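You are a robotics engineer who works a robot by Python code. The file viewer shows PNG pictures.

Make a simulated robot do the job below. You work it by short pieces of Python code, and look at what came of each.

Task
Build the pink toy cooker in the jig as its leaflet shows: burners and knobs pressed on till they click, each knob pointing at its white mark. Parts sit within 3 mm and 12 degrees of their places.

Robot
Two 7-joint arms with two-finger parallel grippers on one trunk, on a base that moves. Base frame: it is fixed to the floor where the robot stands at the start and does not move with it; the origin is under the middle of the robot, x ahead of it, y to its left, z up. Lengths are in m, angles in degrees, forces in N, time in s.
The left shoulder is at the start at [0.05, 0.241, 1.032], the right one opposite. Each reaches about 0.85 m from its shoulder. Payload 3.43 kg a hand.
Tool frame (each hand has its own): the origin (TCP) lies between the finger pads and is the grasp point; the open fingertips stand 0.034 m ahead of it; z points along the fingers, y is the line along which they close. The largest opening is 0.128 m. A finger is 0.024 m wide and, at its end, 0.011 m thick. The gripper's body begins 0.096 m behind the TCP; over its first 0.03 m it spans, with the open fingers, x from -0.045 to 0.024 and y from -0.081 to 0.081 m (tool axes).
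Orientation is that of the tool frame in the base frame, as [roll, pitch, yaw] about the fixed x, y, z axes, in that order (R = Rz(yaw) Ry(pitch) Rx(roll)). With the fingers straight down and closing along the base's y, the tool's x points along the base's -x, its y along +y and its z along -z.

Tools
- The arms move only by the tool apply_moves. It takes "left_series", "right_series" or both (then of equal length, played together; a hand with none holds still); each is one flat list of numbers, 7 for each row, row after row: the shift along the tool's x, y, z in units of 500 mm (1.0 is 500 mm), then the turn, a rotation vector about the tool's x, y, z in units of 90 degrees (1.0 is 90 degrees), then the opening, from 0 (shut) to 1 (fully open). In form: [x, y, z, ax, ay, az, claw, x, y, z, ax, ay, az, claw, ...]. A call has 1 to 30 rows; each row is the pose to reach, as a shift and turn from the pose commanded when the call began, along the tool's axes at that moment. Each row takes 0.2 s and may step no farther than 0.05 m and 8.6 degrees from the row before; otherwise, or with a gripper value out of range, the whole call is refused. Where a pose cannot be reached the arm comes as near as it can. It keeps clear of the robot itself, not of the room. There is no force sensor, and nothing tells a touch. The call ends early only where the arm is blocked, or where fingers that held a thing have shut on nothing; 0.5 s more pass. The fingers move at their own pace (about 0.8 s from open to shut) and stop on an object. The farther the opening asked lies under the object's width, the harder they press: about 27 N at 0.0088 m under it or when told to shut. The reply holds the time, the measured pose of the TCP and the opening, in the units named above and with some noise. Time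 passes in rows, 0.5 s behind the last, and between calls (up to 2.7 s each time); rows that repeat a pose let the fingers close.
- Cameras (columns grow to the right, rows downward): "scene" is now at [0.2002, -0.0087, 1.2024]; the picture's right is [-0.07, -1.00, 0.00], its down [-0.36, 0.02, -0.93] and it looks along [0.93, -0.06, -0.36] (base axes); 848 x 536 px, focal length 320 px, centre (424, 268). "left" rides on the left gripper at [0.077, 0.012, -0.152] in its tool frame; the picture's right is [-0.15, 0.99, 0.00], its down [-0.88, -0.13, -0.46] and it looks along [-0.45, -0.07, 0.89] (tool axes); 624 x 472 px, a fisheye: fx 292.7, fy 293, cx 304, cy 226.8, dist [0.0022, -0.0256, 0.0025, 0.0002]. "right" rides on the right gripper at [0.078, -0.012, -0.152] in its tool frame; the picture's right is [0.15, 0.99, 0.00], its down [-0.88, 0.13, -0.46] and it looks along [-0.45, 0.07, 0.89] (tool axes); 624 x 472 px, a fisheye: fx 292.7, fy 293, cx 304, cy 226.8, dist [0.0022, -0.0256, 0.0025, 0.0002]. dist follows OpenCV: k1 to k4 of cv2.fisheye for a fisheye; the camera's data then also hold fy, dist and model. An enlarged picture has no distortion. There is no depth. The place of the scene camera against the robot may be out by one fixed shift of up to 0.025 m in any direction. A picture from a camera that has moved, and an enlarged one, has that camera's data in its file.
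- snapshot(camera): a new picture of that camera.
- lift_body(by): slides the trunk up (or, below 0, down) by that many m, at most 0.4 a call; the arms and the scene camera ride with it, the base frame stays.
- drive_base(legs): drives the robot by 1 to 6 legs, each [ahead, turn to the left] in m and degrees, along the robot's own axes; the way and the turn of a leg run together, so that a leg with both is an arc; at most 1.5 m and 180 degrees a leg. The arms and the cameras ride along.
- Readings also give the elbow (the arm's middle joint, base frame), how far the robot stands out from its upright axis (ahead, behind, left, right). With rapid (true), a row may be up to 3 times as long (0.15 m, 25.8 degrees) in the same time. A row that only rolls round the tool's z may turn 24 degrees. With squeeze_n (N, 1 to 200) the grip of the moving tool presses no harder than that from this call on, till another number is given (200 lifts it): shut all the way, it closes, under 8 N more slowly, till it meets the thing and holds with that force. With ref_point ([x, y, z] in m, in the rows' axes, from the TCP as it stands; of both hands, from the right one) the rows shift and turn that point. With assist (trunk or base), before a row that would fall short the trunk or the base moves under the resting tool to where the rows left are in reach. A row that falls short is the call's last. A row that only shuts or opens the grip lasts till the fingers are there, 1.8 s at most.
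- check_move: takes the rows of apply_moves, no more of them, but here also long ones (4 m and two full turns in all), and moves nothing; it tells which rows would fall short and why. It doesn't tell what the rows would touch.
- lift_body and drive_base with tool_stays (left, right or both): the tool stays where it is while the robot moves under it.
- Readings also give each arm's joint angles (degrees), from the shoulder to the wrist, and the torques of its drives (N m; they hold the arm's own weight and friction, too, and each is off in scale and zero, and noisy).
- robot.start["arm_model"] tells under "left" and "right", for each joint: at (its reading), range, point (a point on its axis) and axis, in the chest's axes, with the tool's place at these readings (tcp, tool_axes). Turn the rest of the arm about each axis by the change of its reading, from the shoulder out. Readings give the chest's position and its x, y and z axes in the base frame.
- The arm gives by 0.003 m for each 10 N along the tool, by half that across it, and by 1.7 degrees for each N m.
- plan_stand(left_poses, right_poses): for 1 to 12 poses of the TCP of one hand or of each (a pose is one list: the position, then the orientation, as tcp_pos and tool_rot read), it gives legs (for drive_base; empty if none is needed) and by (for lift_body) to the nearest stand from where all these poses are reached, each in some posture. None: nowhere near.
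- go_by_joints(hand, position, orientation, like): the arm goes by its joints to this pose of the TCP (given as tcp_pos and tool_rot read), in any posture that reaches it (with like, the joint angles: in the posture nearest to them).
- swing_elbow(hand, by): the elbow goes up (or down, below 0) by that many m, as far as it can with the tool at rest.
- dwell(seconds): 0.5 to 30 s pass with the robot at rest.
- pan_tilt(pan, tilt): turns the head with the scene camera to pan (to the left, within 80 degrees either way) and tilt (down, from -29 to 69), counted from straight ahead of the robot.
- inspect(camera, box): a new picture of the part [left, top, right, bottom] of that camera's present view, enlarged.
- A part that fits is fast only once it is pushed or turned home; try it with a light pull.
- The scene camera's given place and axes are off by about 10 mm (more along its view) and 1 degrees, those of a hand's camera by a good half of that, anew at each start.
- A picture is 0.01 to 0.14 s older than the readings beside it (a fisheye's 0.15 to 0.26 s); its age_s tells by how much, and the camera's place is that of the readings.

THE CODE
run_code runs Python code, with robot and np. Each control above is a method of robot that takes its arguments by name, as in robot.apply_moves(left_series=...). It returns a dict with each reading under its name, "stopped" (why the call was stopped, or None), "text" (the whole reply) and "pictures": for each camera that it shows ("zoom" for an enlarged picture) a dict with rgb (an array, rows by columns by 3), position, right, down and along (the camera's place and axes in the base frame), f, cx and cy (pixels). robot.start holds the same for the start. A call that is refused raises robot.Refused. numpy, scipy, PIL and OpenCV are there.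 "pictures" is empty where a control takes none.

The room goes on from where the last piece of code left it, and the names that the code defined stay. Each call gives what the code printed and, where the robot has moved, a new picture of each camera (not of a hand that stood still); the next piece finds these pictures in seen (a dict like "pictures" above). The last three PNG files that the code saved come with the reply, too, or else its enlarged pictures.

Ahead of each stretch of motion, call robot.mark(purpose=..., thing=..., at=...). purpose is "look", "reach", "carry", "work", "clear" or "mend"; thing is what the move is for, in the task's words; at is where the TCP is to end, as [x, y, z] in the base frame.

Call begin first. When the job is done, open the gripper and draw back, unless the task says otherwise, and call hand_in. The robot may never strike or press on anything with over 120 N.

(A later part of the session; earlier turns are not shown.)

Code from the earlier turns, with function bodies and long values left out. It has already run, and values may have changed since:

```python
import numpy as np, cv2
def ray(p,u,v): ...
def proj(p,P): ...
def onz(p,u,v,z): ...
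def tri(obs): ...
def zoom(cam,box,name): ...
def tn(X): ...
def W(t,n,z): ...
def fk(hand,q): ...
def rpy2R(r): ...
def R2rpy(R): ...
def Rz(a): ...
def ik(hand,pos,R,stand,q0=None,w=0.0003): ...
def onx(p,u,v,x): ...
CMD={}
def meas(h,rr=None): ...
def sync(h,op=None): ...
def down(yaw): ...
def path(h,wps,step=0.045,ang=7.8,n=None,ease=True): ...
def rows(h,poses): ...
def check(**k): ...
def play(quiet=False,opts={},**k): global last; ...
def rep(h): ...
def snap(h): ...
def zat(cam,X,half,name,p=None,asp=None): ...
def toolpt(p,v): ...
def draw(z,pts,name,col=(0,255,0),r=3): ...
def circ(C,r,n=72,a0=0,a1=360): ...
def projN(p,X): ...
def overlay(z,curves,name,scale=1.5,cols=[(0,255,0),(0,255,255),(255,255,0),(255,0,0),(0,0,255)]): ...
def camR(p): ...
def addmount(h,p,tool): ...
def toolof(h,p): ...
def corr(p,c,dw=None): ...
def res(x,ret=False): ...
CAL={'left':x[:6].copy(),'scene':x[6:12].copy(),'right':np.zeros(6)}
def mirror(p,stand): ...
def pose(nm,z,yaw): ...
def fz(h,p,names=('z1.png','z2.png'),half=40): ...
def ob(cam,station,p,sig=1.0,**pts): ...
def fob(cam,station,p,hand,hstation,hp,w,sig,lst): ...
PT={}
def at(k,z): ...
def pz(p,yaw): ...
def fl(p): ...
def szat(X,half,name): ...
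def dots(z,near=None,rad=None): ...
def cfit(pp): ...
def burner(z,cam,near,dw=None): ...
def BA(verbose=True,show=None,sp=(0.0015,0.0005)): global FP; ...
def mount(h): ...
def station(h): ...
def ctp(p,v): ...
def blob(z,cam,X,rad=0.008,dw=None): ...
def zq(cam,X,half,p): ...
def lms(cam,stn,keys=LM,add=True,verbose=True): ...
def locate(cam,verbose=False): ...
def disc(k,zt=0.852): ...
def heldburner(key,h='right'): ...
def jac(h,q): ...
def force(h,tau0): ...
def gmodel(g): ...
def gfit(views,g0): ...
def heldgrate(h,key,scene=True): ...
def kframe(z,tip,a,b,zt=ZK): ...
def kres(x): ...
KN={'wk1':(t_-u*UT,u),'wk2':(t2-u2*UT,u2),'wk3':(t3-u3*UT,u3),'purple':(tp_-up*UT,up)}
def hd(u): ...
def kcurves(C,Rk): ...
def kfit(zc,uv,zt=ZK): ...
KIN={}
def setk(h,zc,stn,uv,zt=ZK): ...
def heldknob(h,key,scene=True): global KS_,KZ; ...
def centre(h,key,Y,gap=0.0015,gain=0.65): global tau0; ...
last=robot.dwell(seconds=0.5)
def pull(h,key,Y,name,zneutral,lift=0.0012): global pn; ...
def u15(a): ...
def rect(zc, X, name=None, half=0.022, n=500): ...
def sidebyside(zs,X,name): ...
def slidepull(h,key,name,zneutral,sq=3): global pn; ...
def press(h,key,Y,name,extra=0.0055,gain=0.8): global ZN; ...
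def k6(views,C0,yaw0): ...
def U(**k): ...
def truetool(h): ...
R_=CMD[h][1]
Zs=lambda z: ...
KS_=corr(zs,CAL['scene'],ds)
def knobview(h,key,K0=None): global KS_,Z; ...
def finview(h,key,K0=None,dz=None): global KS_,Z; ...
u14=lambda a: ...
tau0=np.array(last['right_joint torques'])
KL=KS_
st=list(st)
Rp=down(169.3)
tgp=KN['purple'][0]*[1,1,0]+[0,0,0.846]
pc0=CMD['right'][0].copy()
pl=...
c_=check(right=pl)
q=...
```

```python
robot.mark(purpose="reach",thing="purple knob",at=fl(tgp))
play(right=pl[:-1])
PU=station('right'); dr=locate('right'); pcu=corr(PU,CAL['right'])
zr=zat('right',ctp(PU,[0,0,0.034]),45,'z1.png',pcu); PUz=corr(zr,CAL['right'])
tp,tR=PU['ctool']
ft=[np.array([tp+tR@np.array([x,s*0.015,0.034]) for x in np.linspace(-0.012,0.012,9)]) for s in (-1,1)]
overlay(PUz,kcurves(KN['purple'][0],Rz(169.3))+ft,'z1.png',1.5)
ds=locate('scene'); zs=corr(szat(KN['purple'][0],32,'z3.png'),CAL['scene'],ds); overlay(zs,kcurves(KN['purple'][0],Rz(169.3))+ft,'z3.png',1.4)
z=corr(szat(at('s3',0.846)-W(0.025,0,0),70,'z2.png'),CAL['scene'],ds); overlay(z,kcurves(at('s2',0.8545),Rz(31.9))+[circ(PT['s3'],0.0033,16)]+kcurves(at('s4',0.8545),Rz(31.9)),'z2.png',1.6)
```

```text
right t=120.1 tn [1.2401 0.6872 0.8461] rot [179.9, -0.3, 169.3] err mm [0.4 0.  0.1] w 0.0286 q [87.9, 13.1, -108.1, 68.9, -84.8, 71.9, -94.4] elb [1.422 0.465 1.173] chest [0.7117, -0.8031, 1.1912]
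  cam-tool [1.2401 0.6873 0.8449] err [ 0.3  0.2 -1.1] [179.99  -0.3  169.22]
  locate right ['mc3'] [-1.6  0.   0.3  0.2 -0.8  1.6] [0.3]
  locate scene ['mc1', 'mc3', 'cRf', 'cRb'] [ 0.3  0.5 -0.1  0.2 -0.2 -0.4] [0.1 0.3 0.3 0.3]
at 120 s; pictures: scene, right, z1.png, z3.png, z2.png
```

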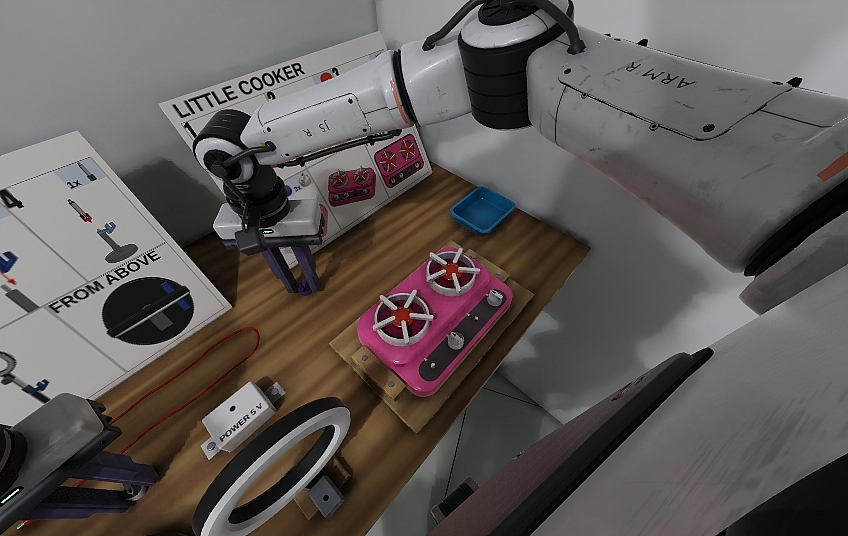

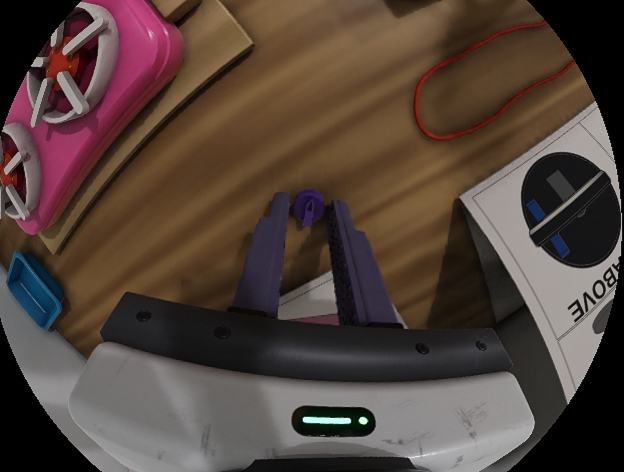

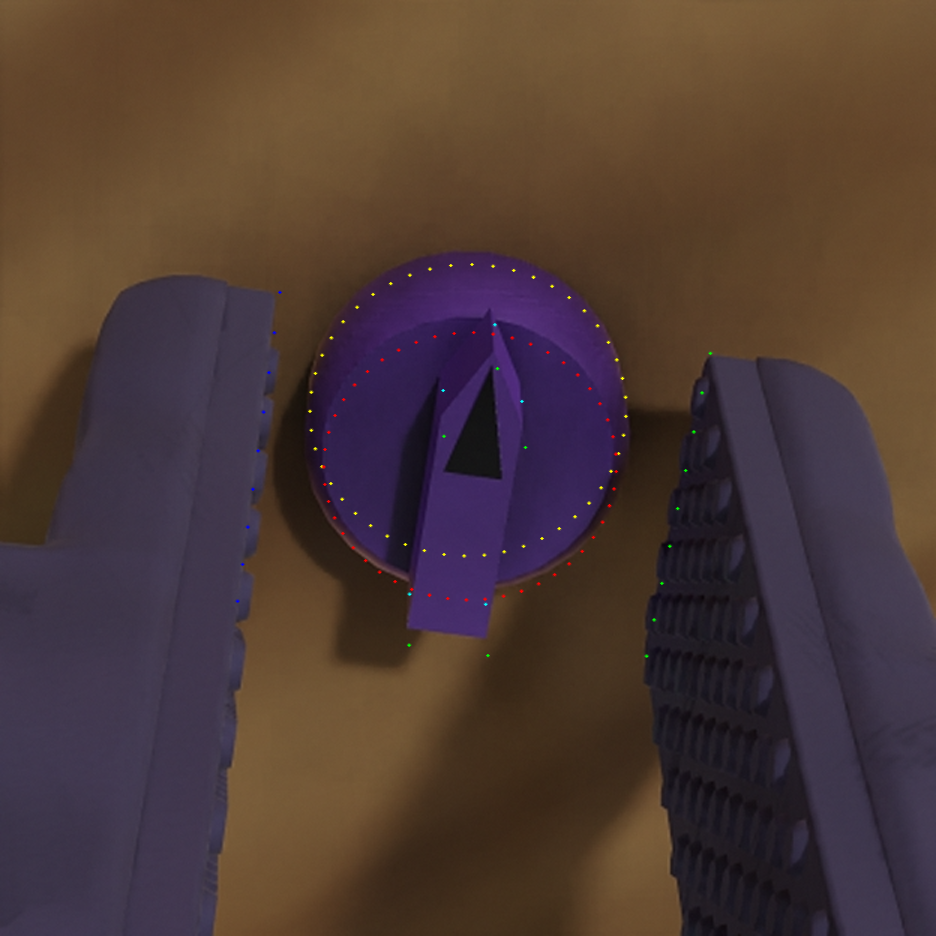

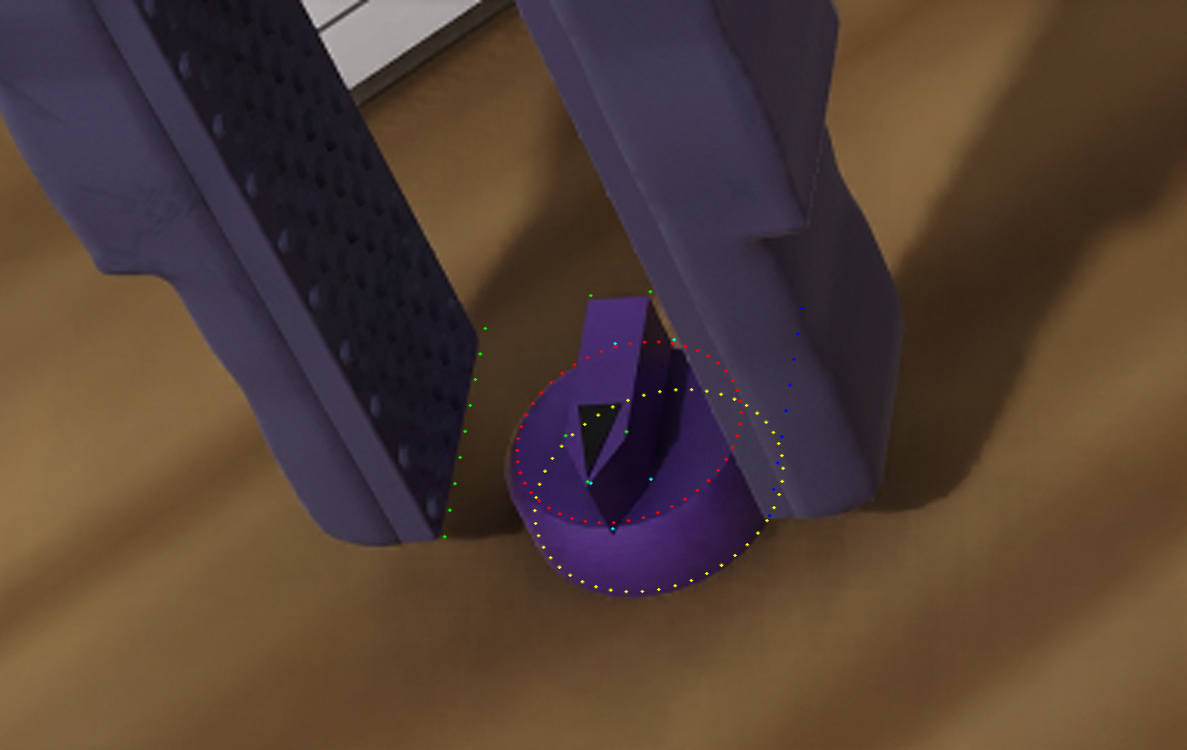

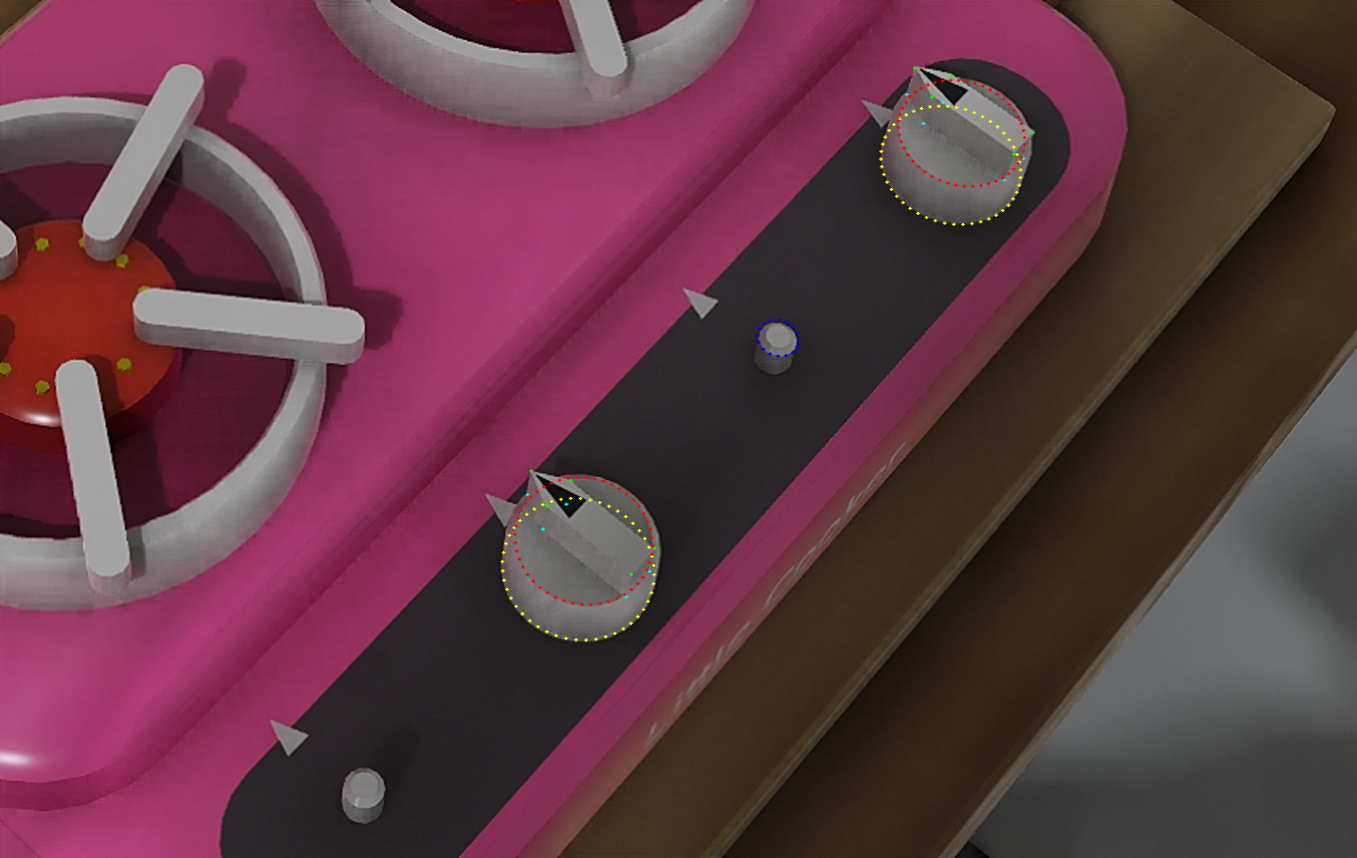

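```python
play(right=[(tgp,Rp,0.0)],opts=dict(squeeze_n=8))
PU=station('right'); pcu=corr(PU,CAL['right'])
zr=zat('right',ctp(PU,[0,0,0.034]),45,'z1.png',pcu); PUz=corr(zr,CAL['right'])
overlay(PUz,kcurves(KN['purple'][0],Rz(169.3)),'z1.png',1.5)
ds=locate('scene'); zs=corr(szat(KN['purple'][0],32,'z3.png'),CAL['scene'],ds); overlay(zs,kcurves(KN['purple'][0],Rz(169.3)),'z3.png',1.4)
```

```text
right t=122.7 tn [1.2404 0.6874 0.8462] rot [180.0, 0.2, 169.3] err mm [0.6 0.2 0.2] w 0.0051 q [88.0, 13.1, -108.3, 69.3, -85.3, 71.7, -93.9] elb [1.423 0.465 1.172] chest [0.7117, -0.8031, 1.1912]
  cam-tool [1.2416 0.6879 0.8456] err [ 1.8  0.7 -0.4] [179.9    0.28 169.22]
  locate scene ['mc1', 'mc3', 'cRf', 'cRb'] [ 0.4  0.4 -0.1  0.3 -0.2 -0.4] [0.1 0.3 0.2 0.3]
at 123 s; pictures: scene, right, z1.png, z3.png
```

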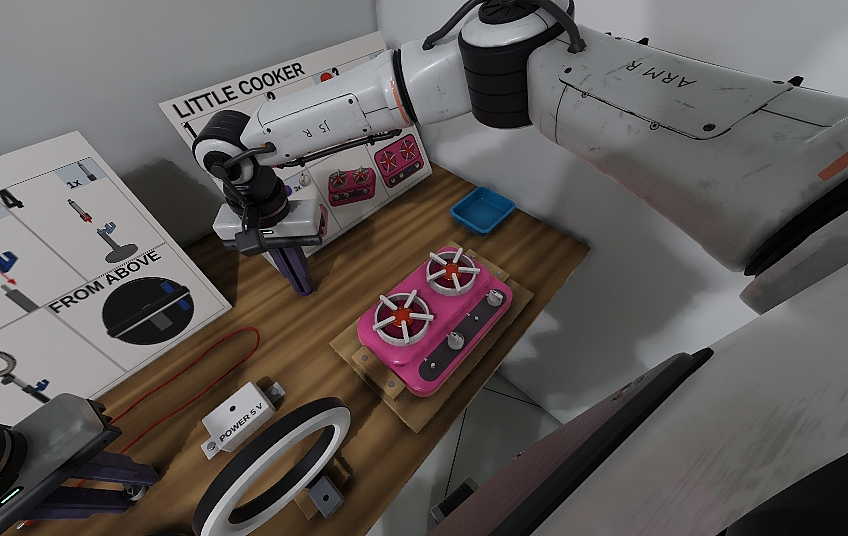

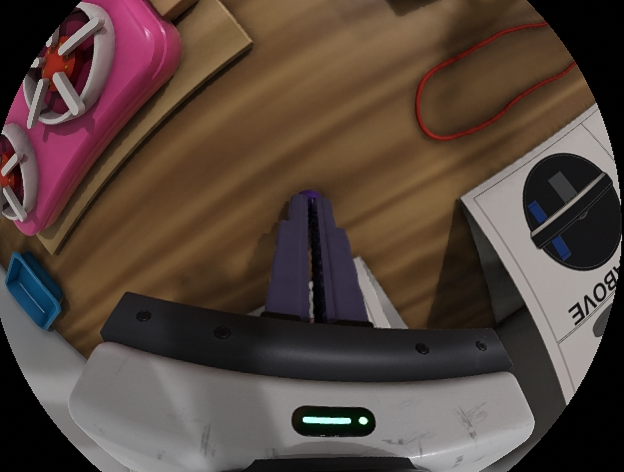

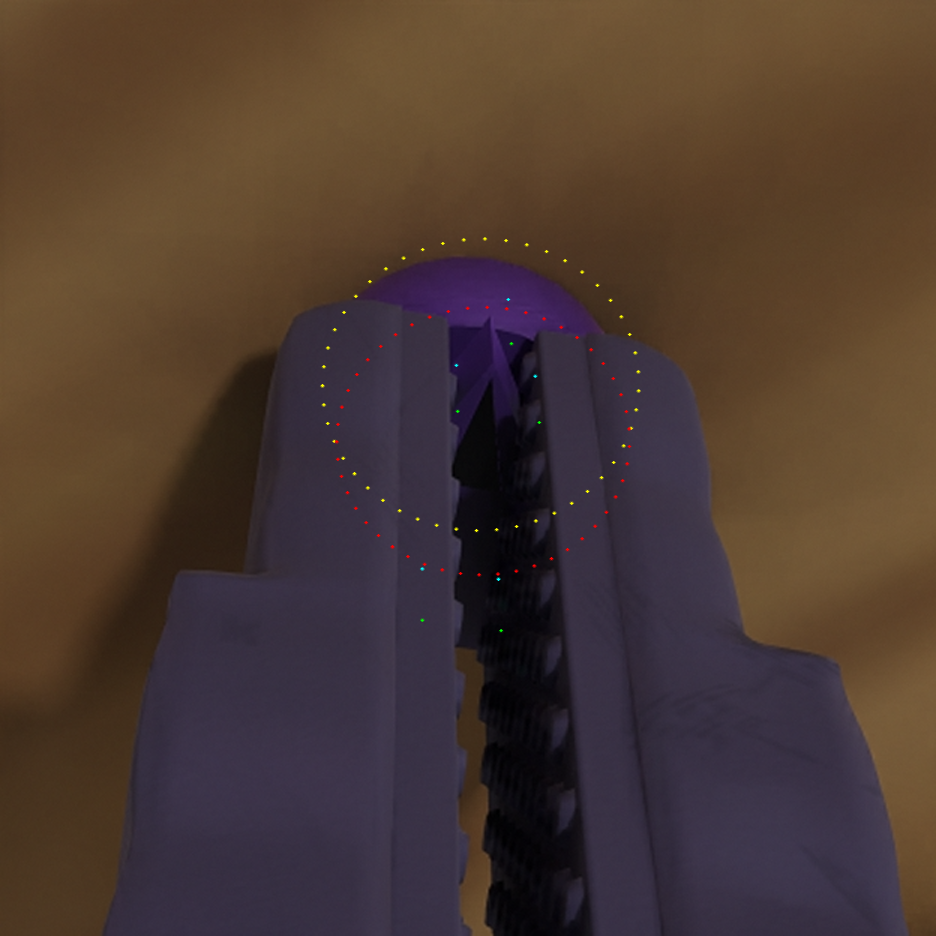

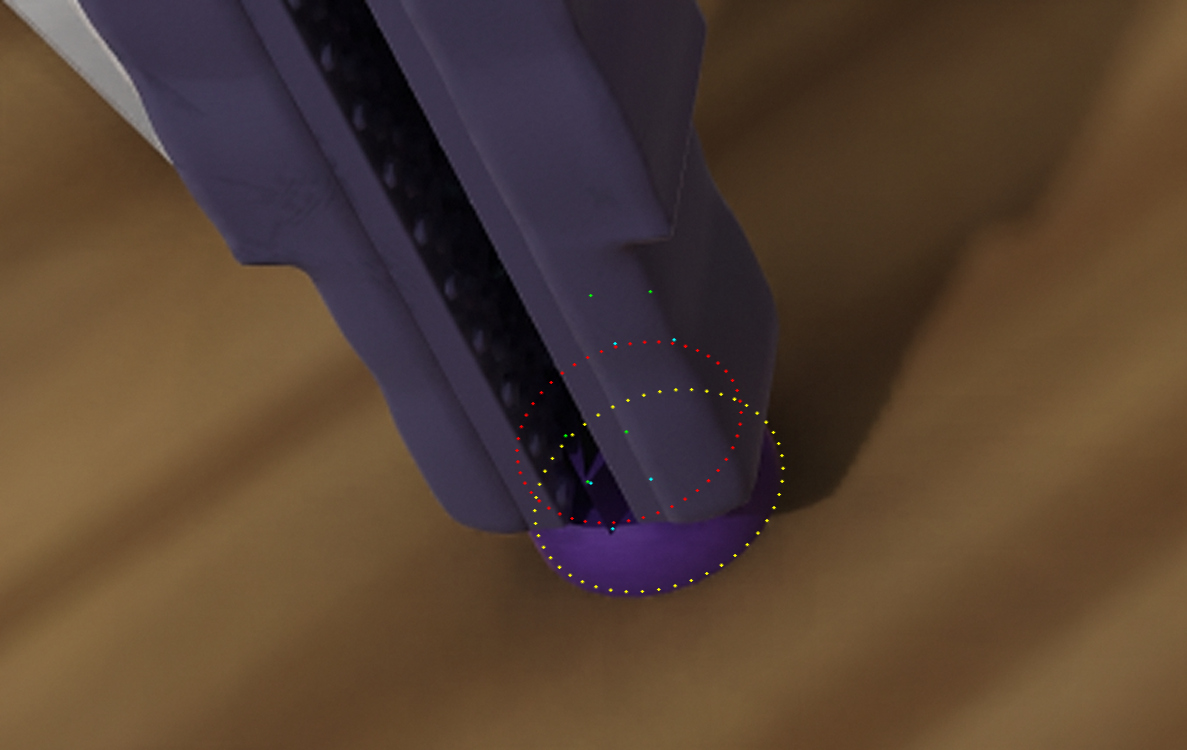

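```python
def setfin(h,zc,stn,tipuv,zt,sign=1):
    tp,tR=stn['ctool']; u=sign*tR[:,0]*[1,1,0]; u/=np.linalg.norm(u)
    C=onz(zc,*tipuv,zt)-u*0.0111; Rk_=Rz(hd(u)); KIN[h]=(camR(zc).T@(C-zc['position']),camR(zc).T@Rk_)
    kin=tR.T@(C-tp); print('in tool',kin); overlay(zc,kcurves(C,Rk_),'z2.png',1.5); return kin
kin=setfin('right',PUz,PU,u15((494,361)),0.8178)
Rs=down(31.9); hv=at('s3',0.893)-Rs@np.array([kin[0],kin[1],0])
robot.mark(purpose="carry",thing="purple knob, to the third shaft",at=fl(hv-[0,0,0.012]))
pl=path('right',[(tgp+W(0.002,-0.006,0.04),down(163)),(W(1.262,0.64,0.922),down(140)),(W(1.315,0.535,0.93),down(92)),(W(1.368,0.437,0.925),down(46)),(hv+W(-0.001,0.001,0.016),down(33)),(hv+[0,0,0.0015],Rs)],step=0.04)+[(hv,Rs,0.0)]
print(len(pl),[tn(p_[0]).round(3) for p_ in pl]); c_=check(right=pl+[(hv-[0,0,0.028],Rs,0.0)]); print(c_); assert 'every row' in c_
play(right=pl); tau0=np.array(last['right_joint torques'])
Y=heldknob('right','s3')
```

```text
in tool [ 0.0006 -0.0002  0.0278]
20 [array([1.241, 0.684, 0.873]), array([1.244, 0.675, 0.897]), array([1.251, 0.662, 0.912]), array([1.259, 0.646, 0.921]), array([1.267, 0.63 , 0.924]), array([1.275, 0.614, 0.926]), array([1.283, 0.597, 0.927]), array([1.292, 0.579, 0.929]), array([1.301, 0.562, 0.929]), array([1.31 , 0.544, 0.93 ]), array([1.319, 0.527, 0.93 ]), array([1.328, 0.51 , 0.93 ]), array([1.338, 0.492, 0.929]), array([1.348, 0.474, 0.928]), array([1.357, 0.458, 0.927]), array([1.365, 0.443, 0.926]), array([1.372, 0.43 , 0.923]), array([1.377, 0.42 , 0.911]), array([1.379, 0.419, 0.894]), array([1.379, 0.419, 0.893])]
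every row is in reach
right t=127.2 tn [1.3773 0.4163 0.8948] rot [179.9, 0.0, 31.8] err mm [-1.3 -2.4  1.8] w 0.0051 q [107.6, 67.7, -123.9, 137.6, -98.7, 73.4, 57.0] elb [1.606 0.243 1.221] chest [0.7129, -0.8021, 1.1902]
  cam-tool [1.3777 0.4155 0.8943] err [-0.9 -3.2  1.3] [179.91   0.13  31.78]
  locate right ['mc1', 'mc2', 'mc3', 'mc4', 'cLf', 'cLb', 'cRf', 'cRb'] [ 2.6 -0.7  0.4  1.5  1.1 -1.6] [0.2 0.7 0.3 0.2 1.  1.1 0.8 0.3]
knob top [1.3771 0.4182 0.8647] bottom off seat mm [-1.31 -0.99 10.18] rpy [ 0.11 -0.26 31.8 ]
  locate scene ['mc1', 'cLf', 'cLb'] [-0.2  0.2  0.5  0.1  0.  -0.2] [0.5 0.2 0.3]
at 127 s; pictures: scene, right, z2.png, z1.png, z3.png
```

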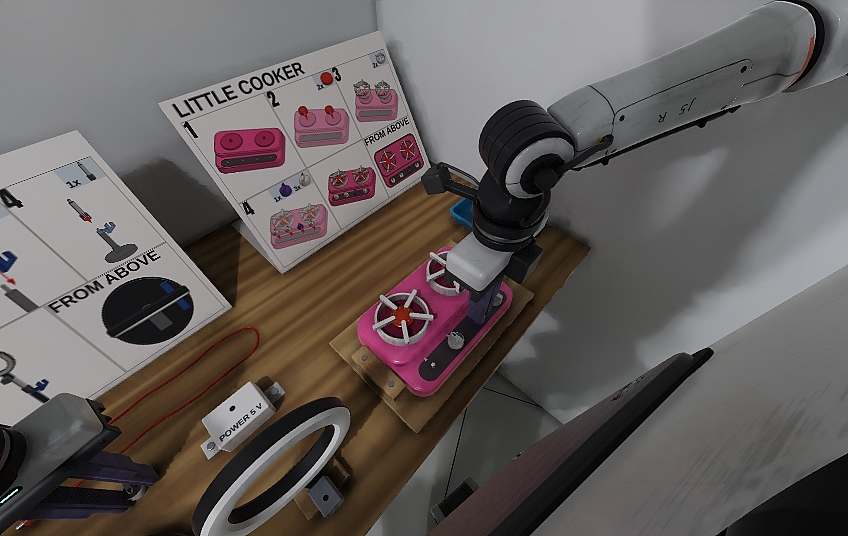

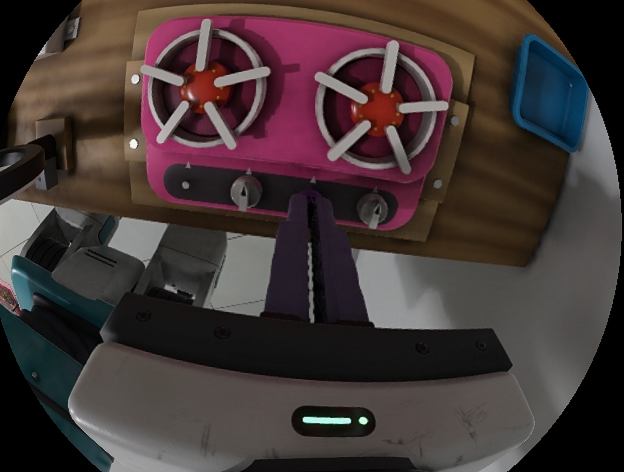

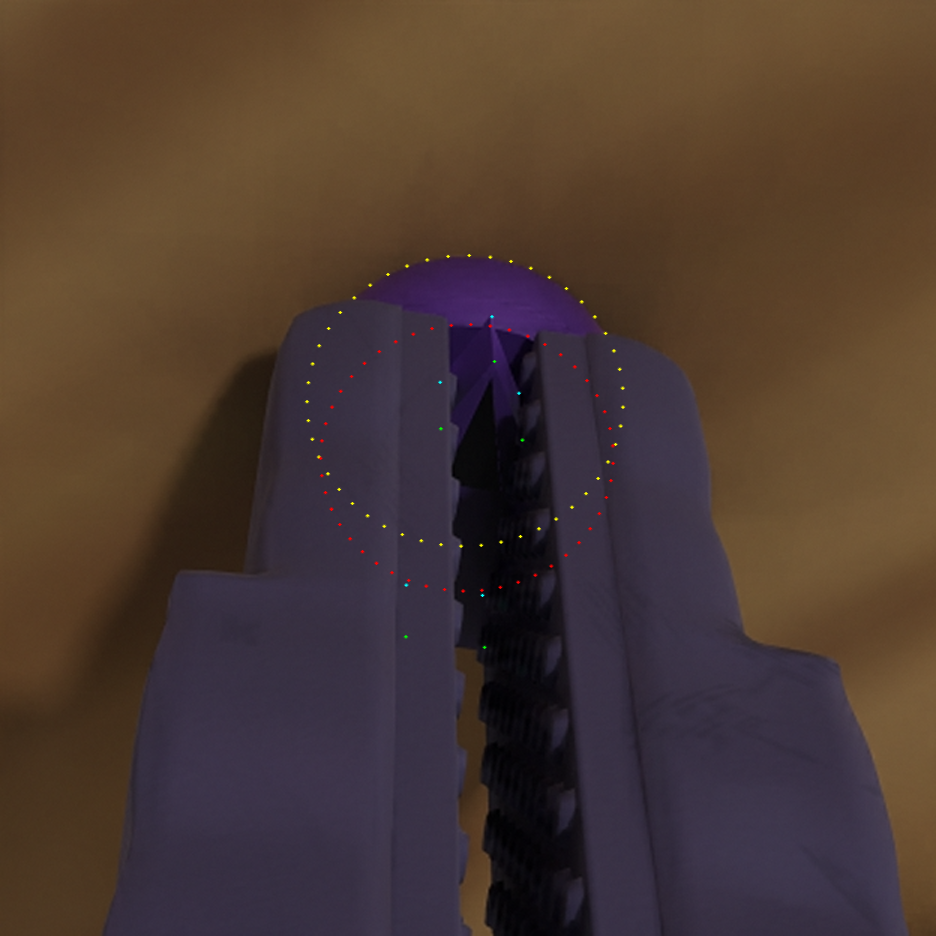

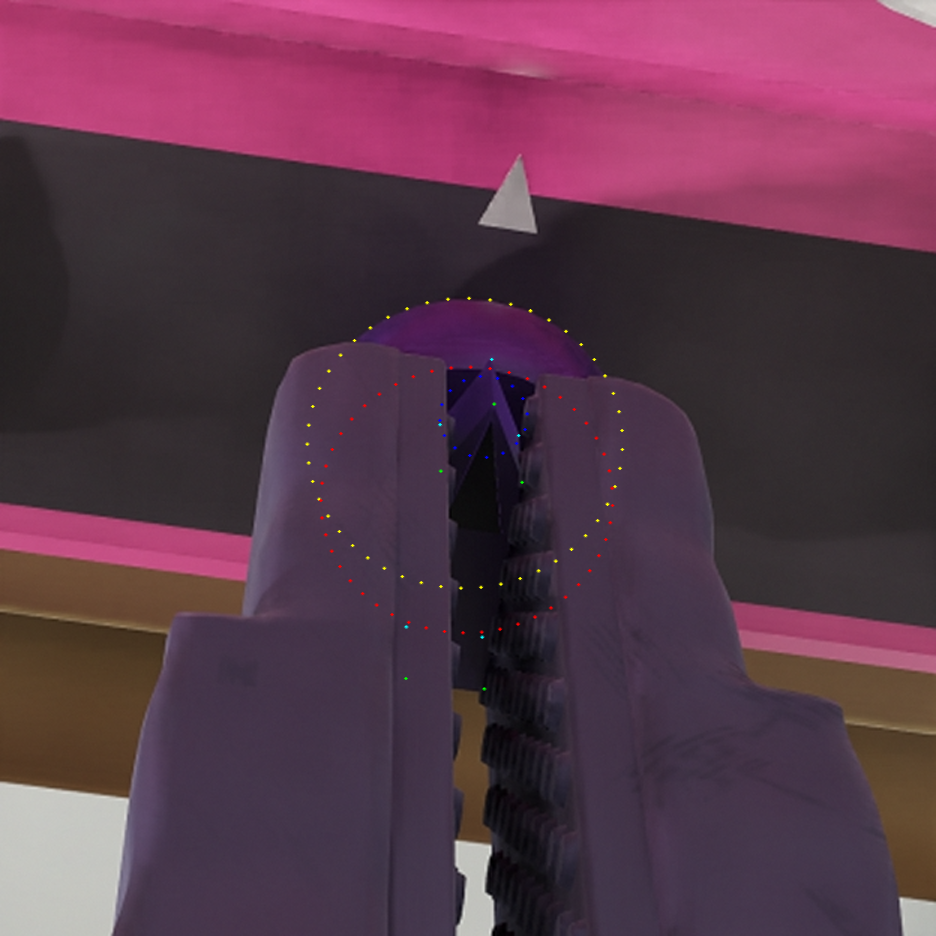

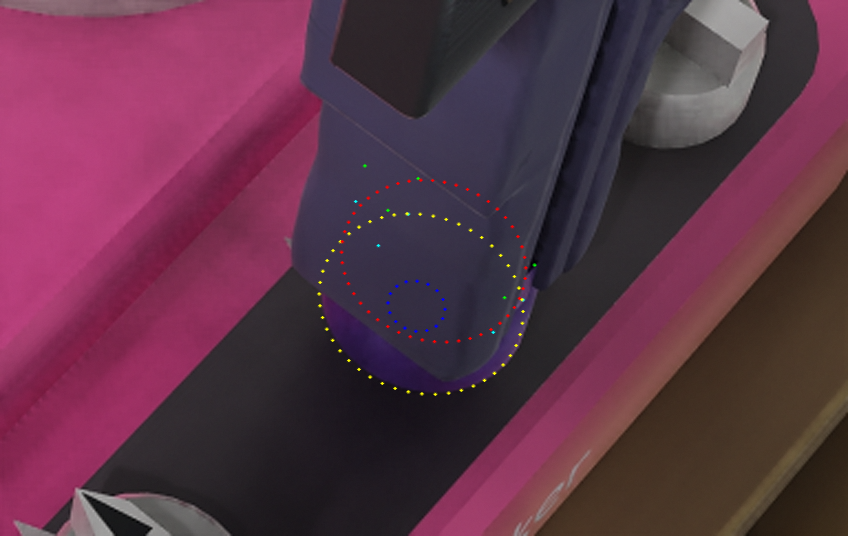

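```python
p0=CMD['right'][0]+W(0.0008,0.0006,0); R_=Rs
play(right=[(Zs(z),R_,0.0) for z in (0.8915,0.891,0.8908)]); force('right',tau0); tau0=np.array(last['right_joint torques'])
Y=heldknob('right','s3')
```

```text
right t=128.0 tn [1.3781 0.4172 0.892 ] rot [179.9, 0.0, 31.9] err mm [-1.2 -2.1  1.2] w 0.0051 q [107.2, 67.6, -124.1, 137.2, -99.1, 73.1, 56.8] elb [1.609 0.247 1.222] chest [0.7129, -0.8021, 1.1902]
  dtau [-0.33 -0.44 -0.16 -0.09 -0.01 -0.08  0.03] force by hand (t,n,z) [-0.3  0.3 -1.3]
  cam-tool [1.3789 0.4166 0.8916] err [-0.4 -2.7  0.8] [179.79   0.05  31.91]
  locate right ['mc1', 'mc2', 'mc3', 'mc4', 'cLf', 'cLb', 'cRf', 'cRb'] [ 3.6 -0.2 -1.1  1.7  0.8 -0.7] [0.4 0.9 0.5 0.3 0.6 1.  0.9 0.5]
knob top [1.3785 0.4193 0.8629] bottom off seat mm [0.1  0.15 8.42] rpy [ 0.05 -0.35 31.84]
  locate scene ['mc1', 'cLf', 'cLb'] [-0.2  0.2  0.5  0.1  0.  -0.3] [0.4 0.1 0.3]
at 128 s; pictures: scene, z1.png, z3.png
```

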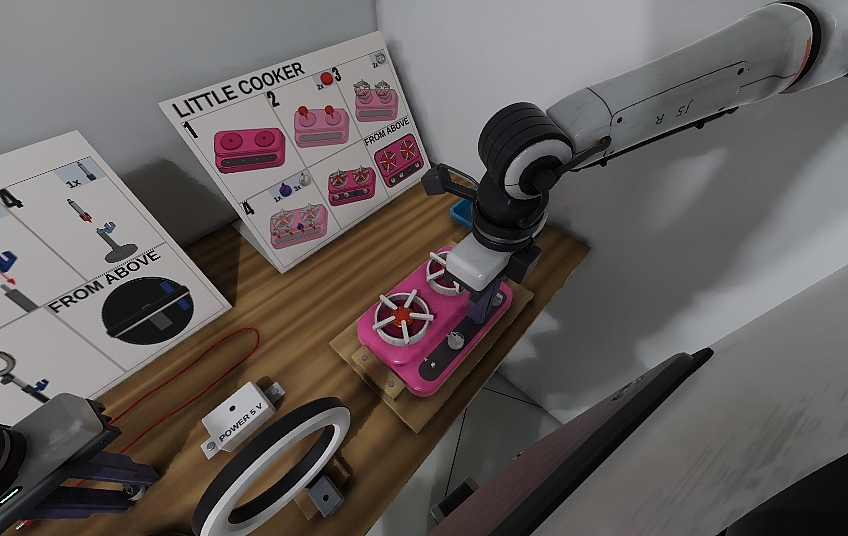

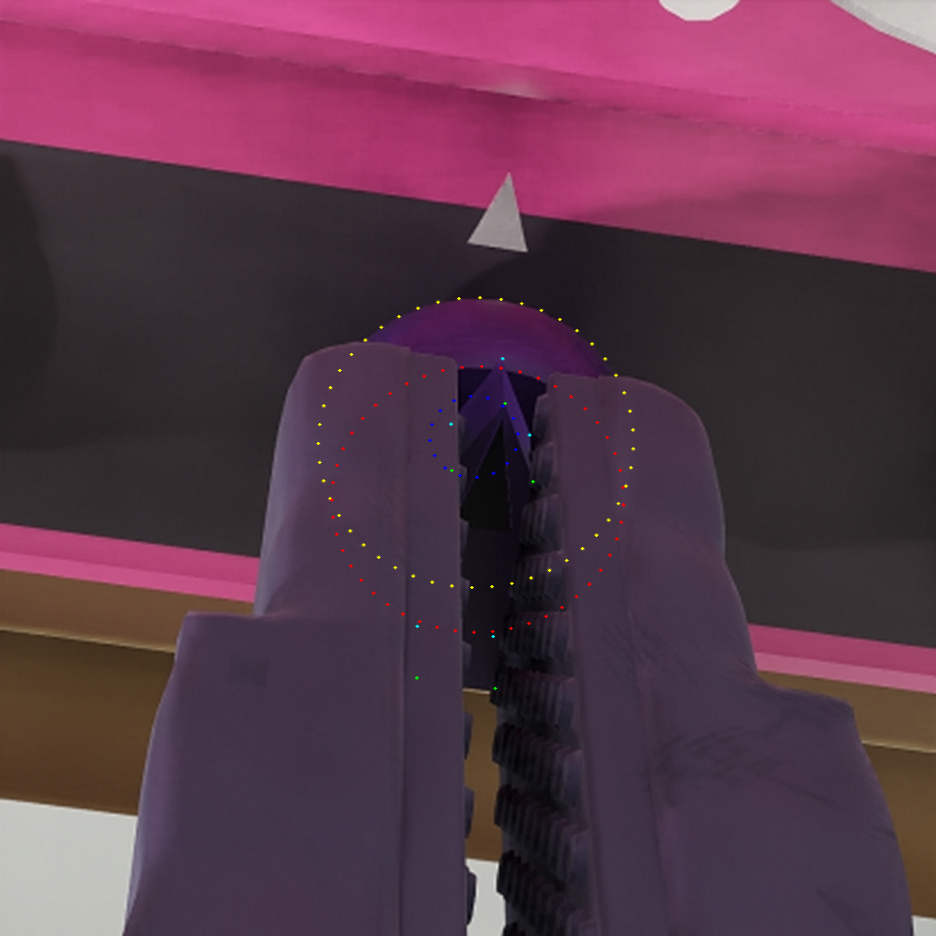

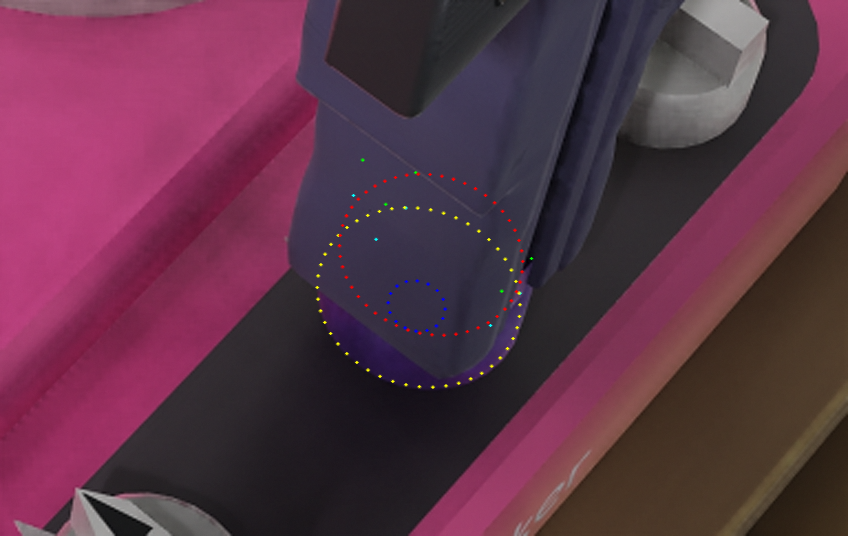

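```python
def fz(h,tau0):
    d=np.array(last[h+'_joint torques'])-tau0; J=jac(h,last[h+'_joint angles'])[:3]
    w=np.array([1/0.4,1/0.4,1/0.2,1/0.2,1/0.08,1/0.08,1/0.05])
    F=tn(Rz(st[2])@np.linalg.lstsq(J.T*w[:,None],d*w,rcond=None)[0]); print('  force',F.round(1)); return F[2]
robot.mark(purpose="work",thing="purple knob, pressed on the third shaft",at=fl(Zs(0.8803)))
play(right=[(Zs(z),R_,0.0) for z in (0.8885,0.886,0.883)])
if fz('right',tau0)>-7:
    play(right=[(Zs(z),R_,0.0) for z in (0.878,0.873,0.8685,0.865)]); fz('right',tau0)
finview('right','s3',dz=0); KL=KS_
```

```text
right t=129.0 tn [1.3794 0.4183 0.8865] rot [179.9, 0.0, 31.9] err mm [ 0.1 -1.   3.5] w 0.0051 q [106.0, 67.3, -124.5, 136.8, -100.4, 72.2, 57.0] elb [1.606 0.245 1.213] chest [0.7127, -0.8021, 1.1903]
  force [-0.2  0.5 -2.2]
right t=130.2 tn [1.3776 0.4186 0.8817] rot [179.4, -0.2, 32.0] err mm [-1.7 -0.7 16.7] w 0.0053 q [102.1, 67.3, -121.3, 136.5, -102.1, 73.3, 57.4] elb [1.605 0.249 1.207] chest [0.7088, -0.8017, 1.1906]
  force [ -5.7   5.5 -39.9]
  locate right ['mc1', 'mc2', 'mc3', 'mc4', 'cLf', 'cLb', 'cRf', 'cRb'] [ 2.3  0.3 -0.4  1.2 -0.8  0. ] [0.4 1.1 1.7 0.1 0.6 1.4 1.  0.5]
  tool [1.377  0.4182 0.88  ] -> [1.378  0.4189 0.8799] tips [1.3784 0.4191 0.8459] [179.37  -0.3   32.02]
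  locate scene ['mc1', 'cLf', 'cLb'] [-0.2  0.1  0.7  0.1  0.  -0.3] [0.5 0.2 0.3]
at 130 s; pictures: scene, right, z1.png, z3.png
```

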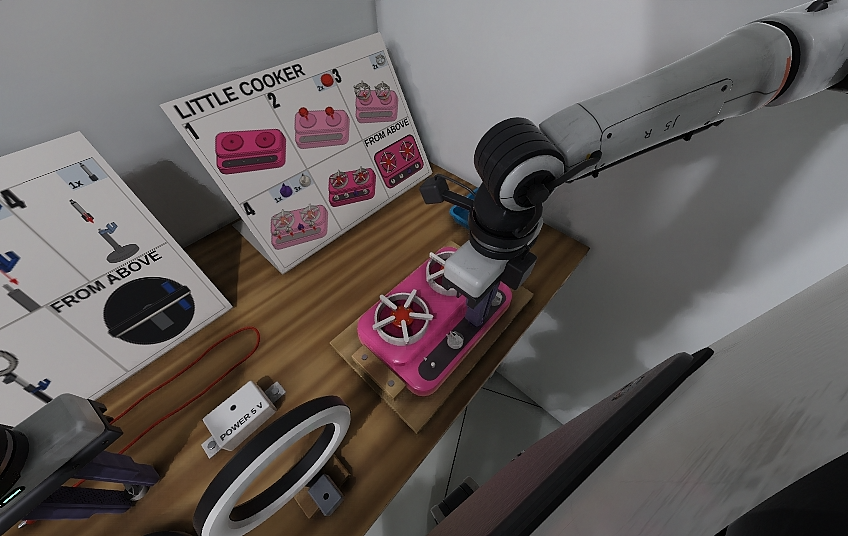

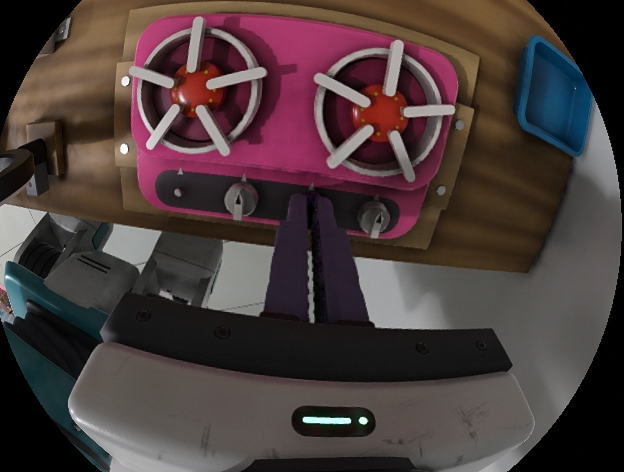

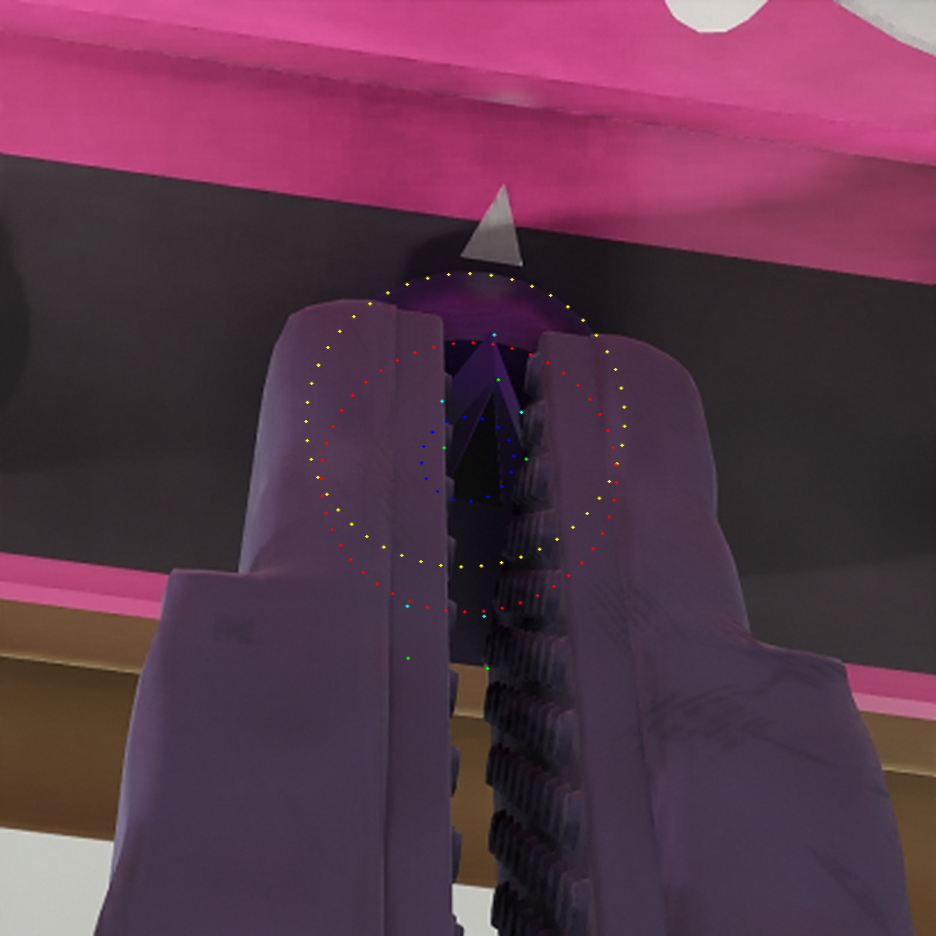

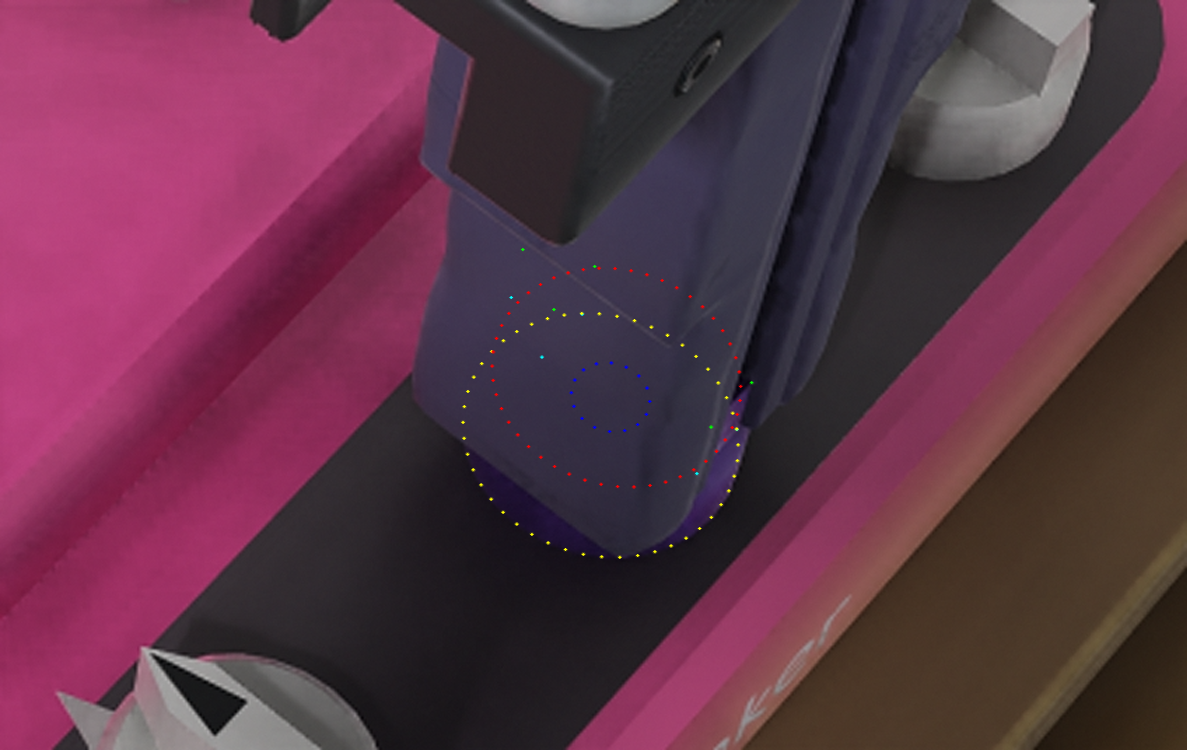

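```python
robot.mark(purpose="work",thing="purple knob, light pull to test the click",at=fl(Zs(0.886)))
play(right=[(Zs(z),R_,0.0) for z in (0.869,0.873,0.877,0.8795,0.8812,0.883,0.8848,0.8858,0.886)],opts=dict(squeeze_n=1)); force('right',tau0)
finview('right','s3',KL,dz=0)
```

```text
right t=132.1 tn [1.3787 0.4188 0.8867] rot [179.7, 0.1, 31.9] err mm [-0.6 -0.5  0.7] w 0.0054 q [102.7, 67.9, -120.5, 136.8, -100.6, 74.1, 56.8] elb [1.606 0.244 1.211] chest [0.7123, -0.8022, 1.191]
  dtau [ 0.58  1.06  0.3   0.26  0.08  0.11 -0.05] force by hand (t,n,z) [ 0.3 -0.6  2.5]
  locate right ['mc1', 'mc2', 'mc3', 'mc4', 'cLf', 'cLb', 'cRf', 'cRb'] [ 3.8 -0.2  0.2  0.9  1.1 -1.4] [0.3 0.7 2.  0.2 0.9 1.  0.7 0.9]
  tool [1.3796 0.4174 0.8857] -> [1.3786 0.419  0.8841] tips [1.3787 0.419  0.8501] [179.79   0.02  31.99]
  locate scene ['mc1', 'cLf', 'cLb'] [-0.3  0.2  0.5  0.1  0.  -0.3] [0.3 0.1 0.5]
at 132 s; pictures: scene, right, z1.png, z3.png, z2.png
```

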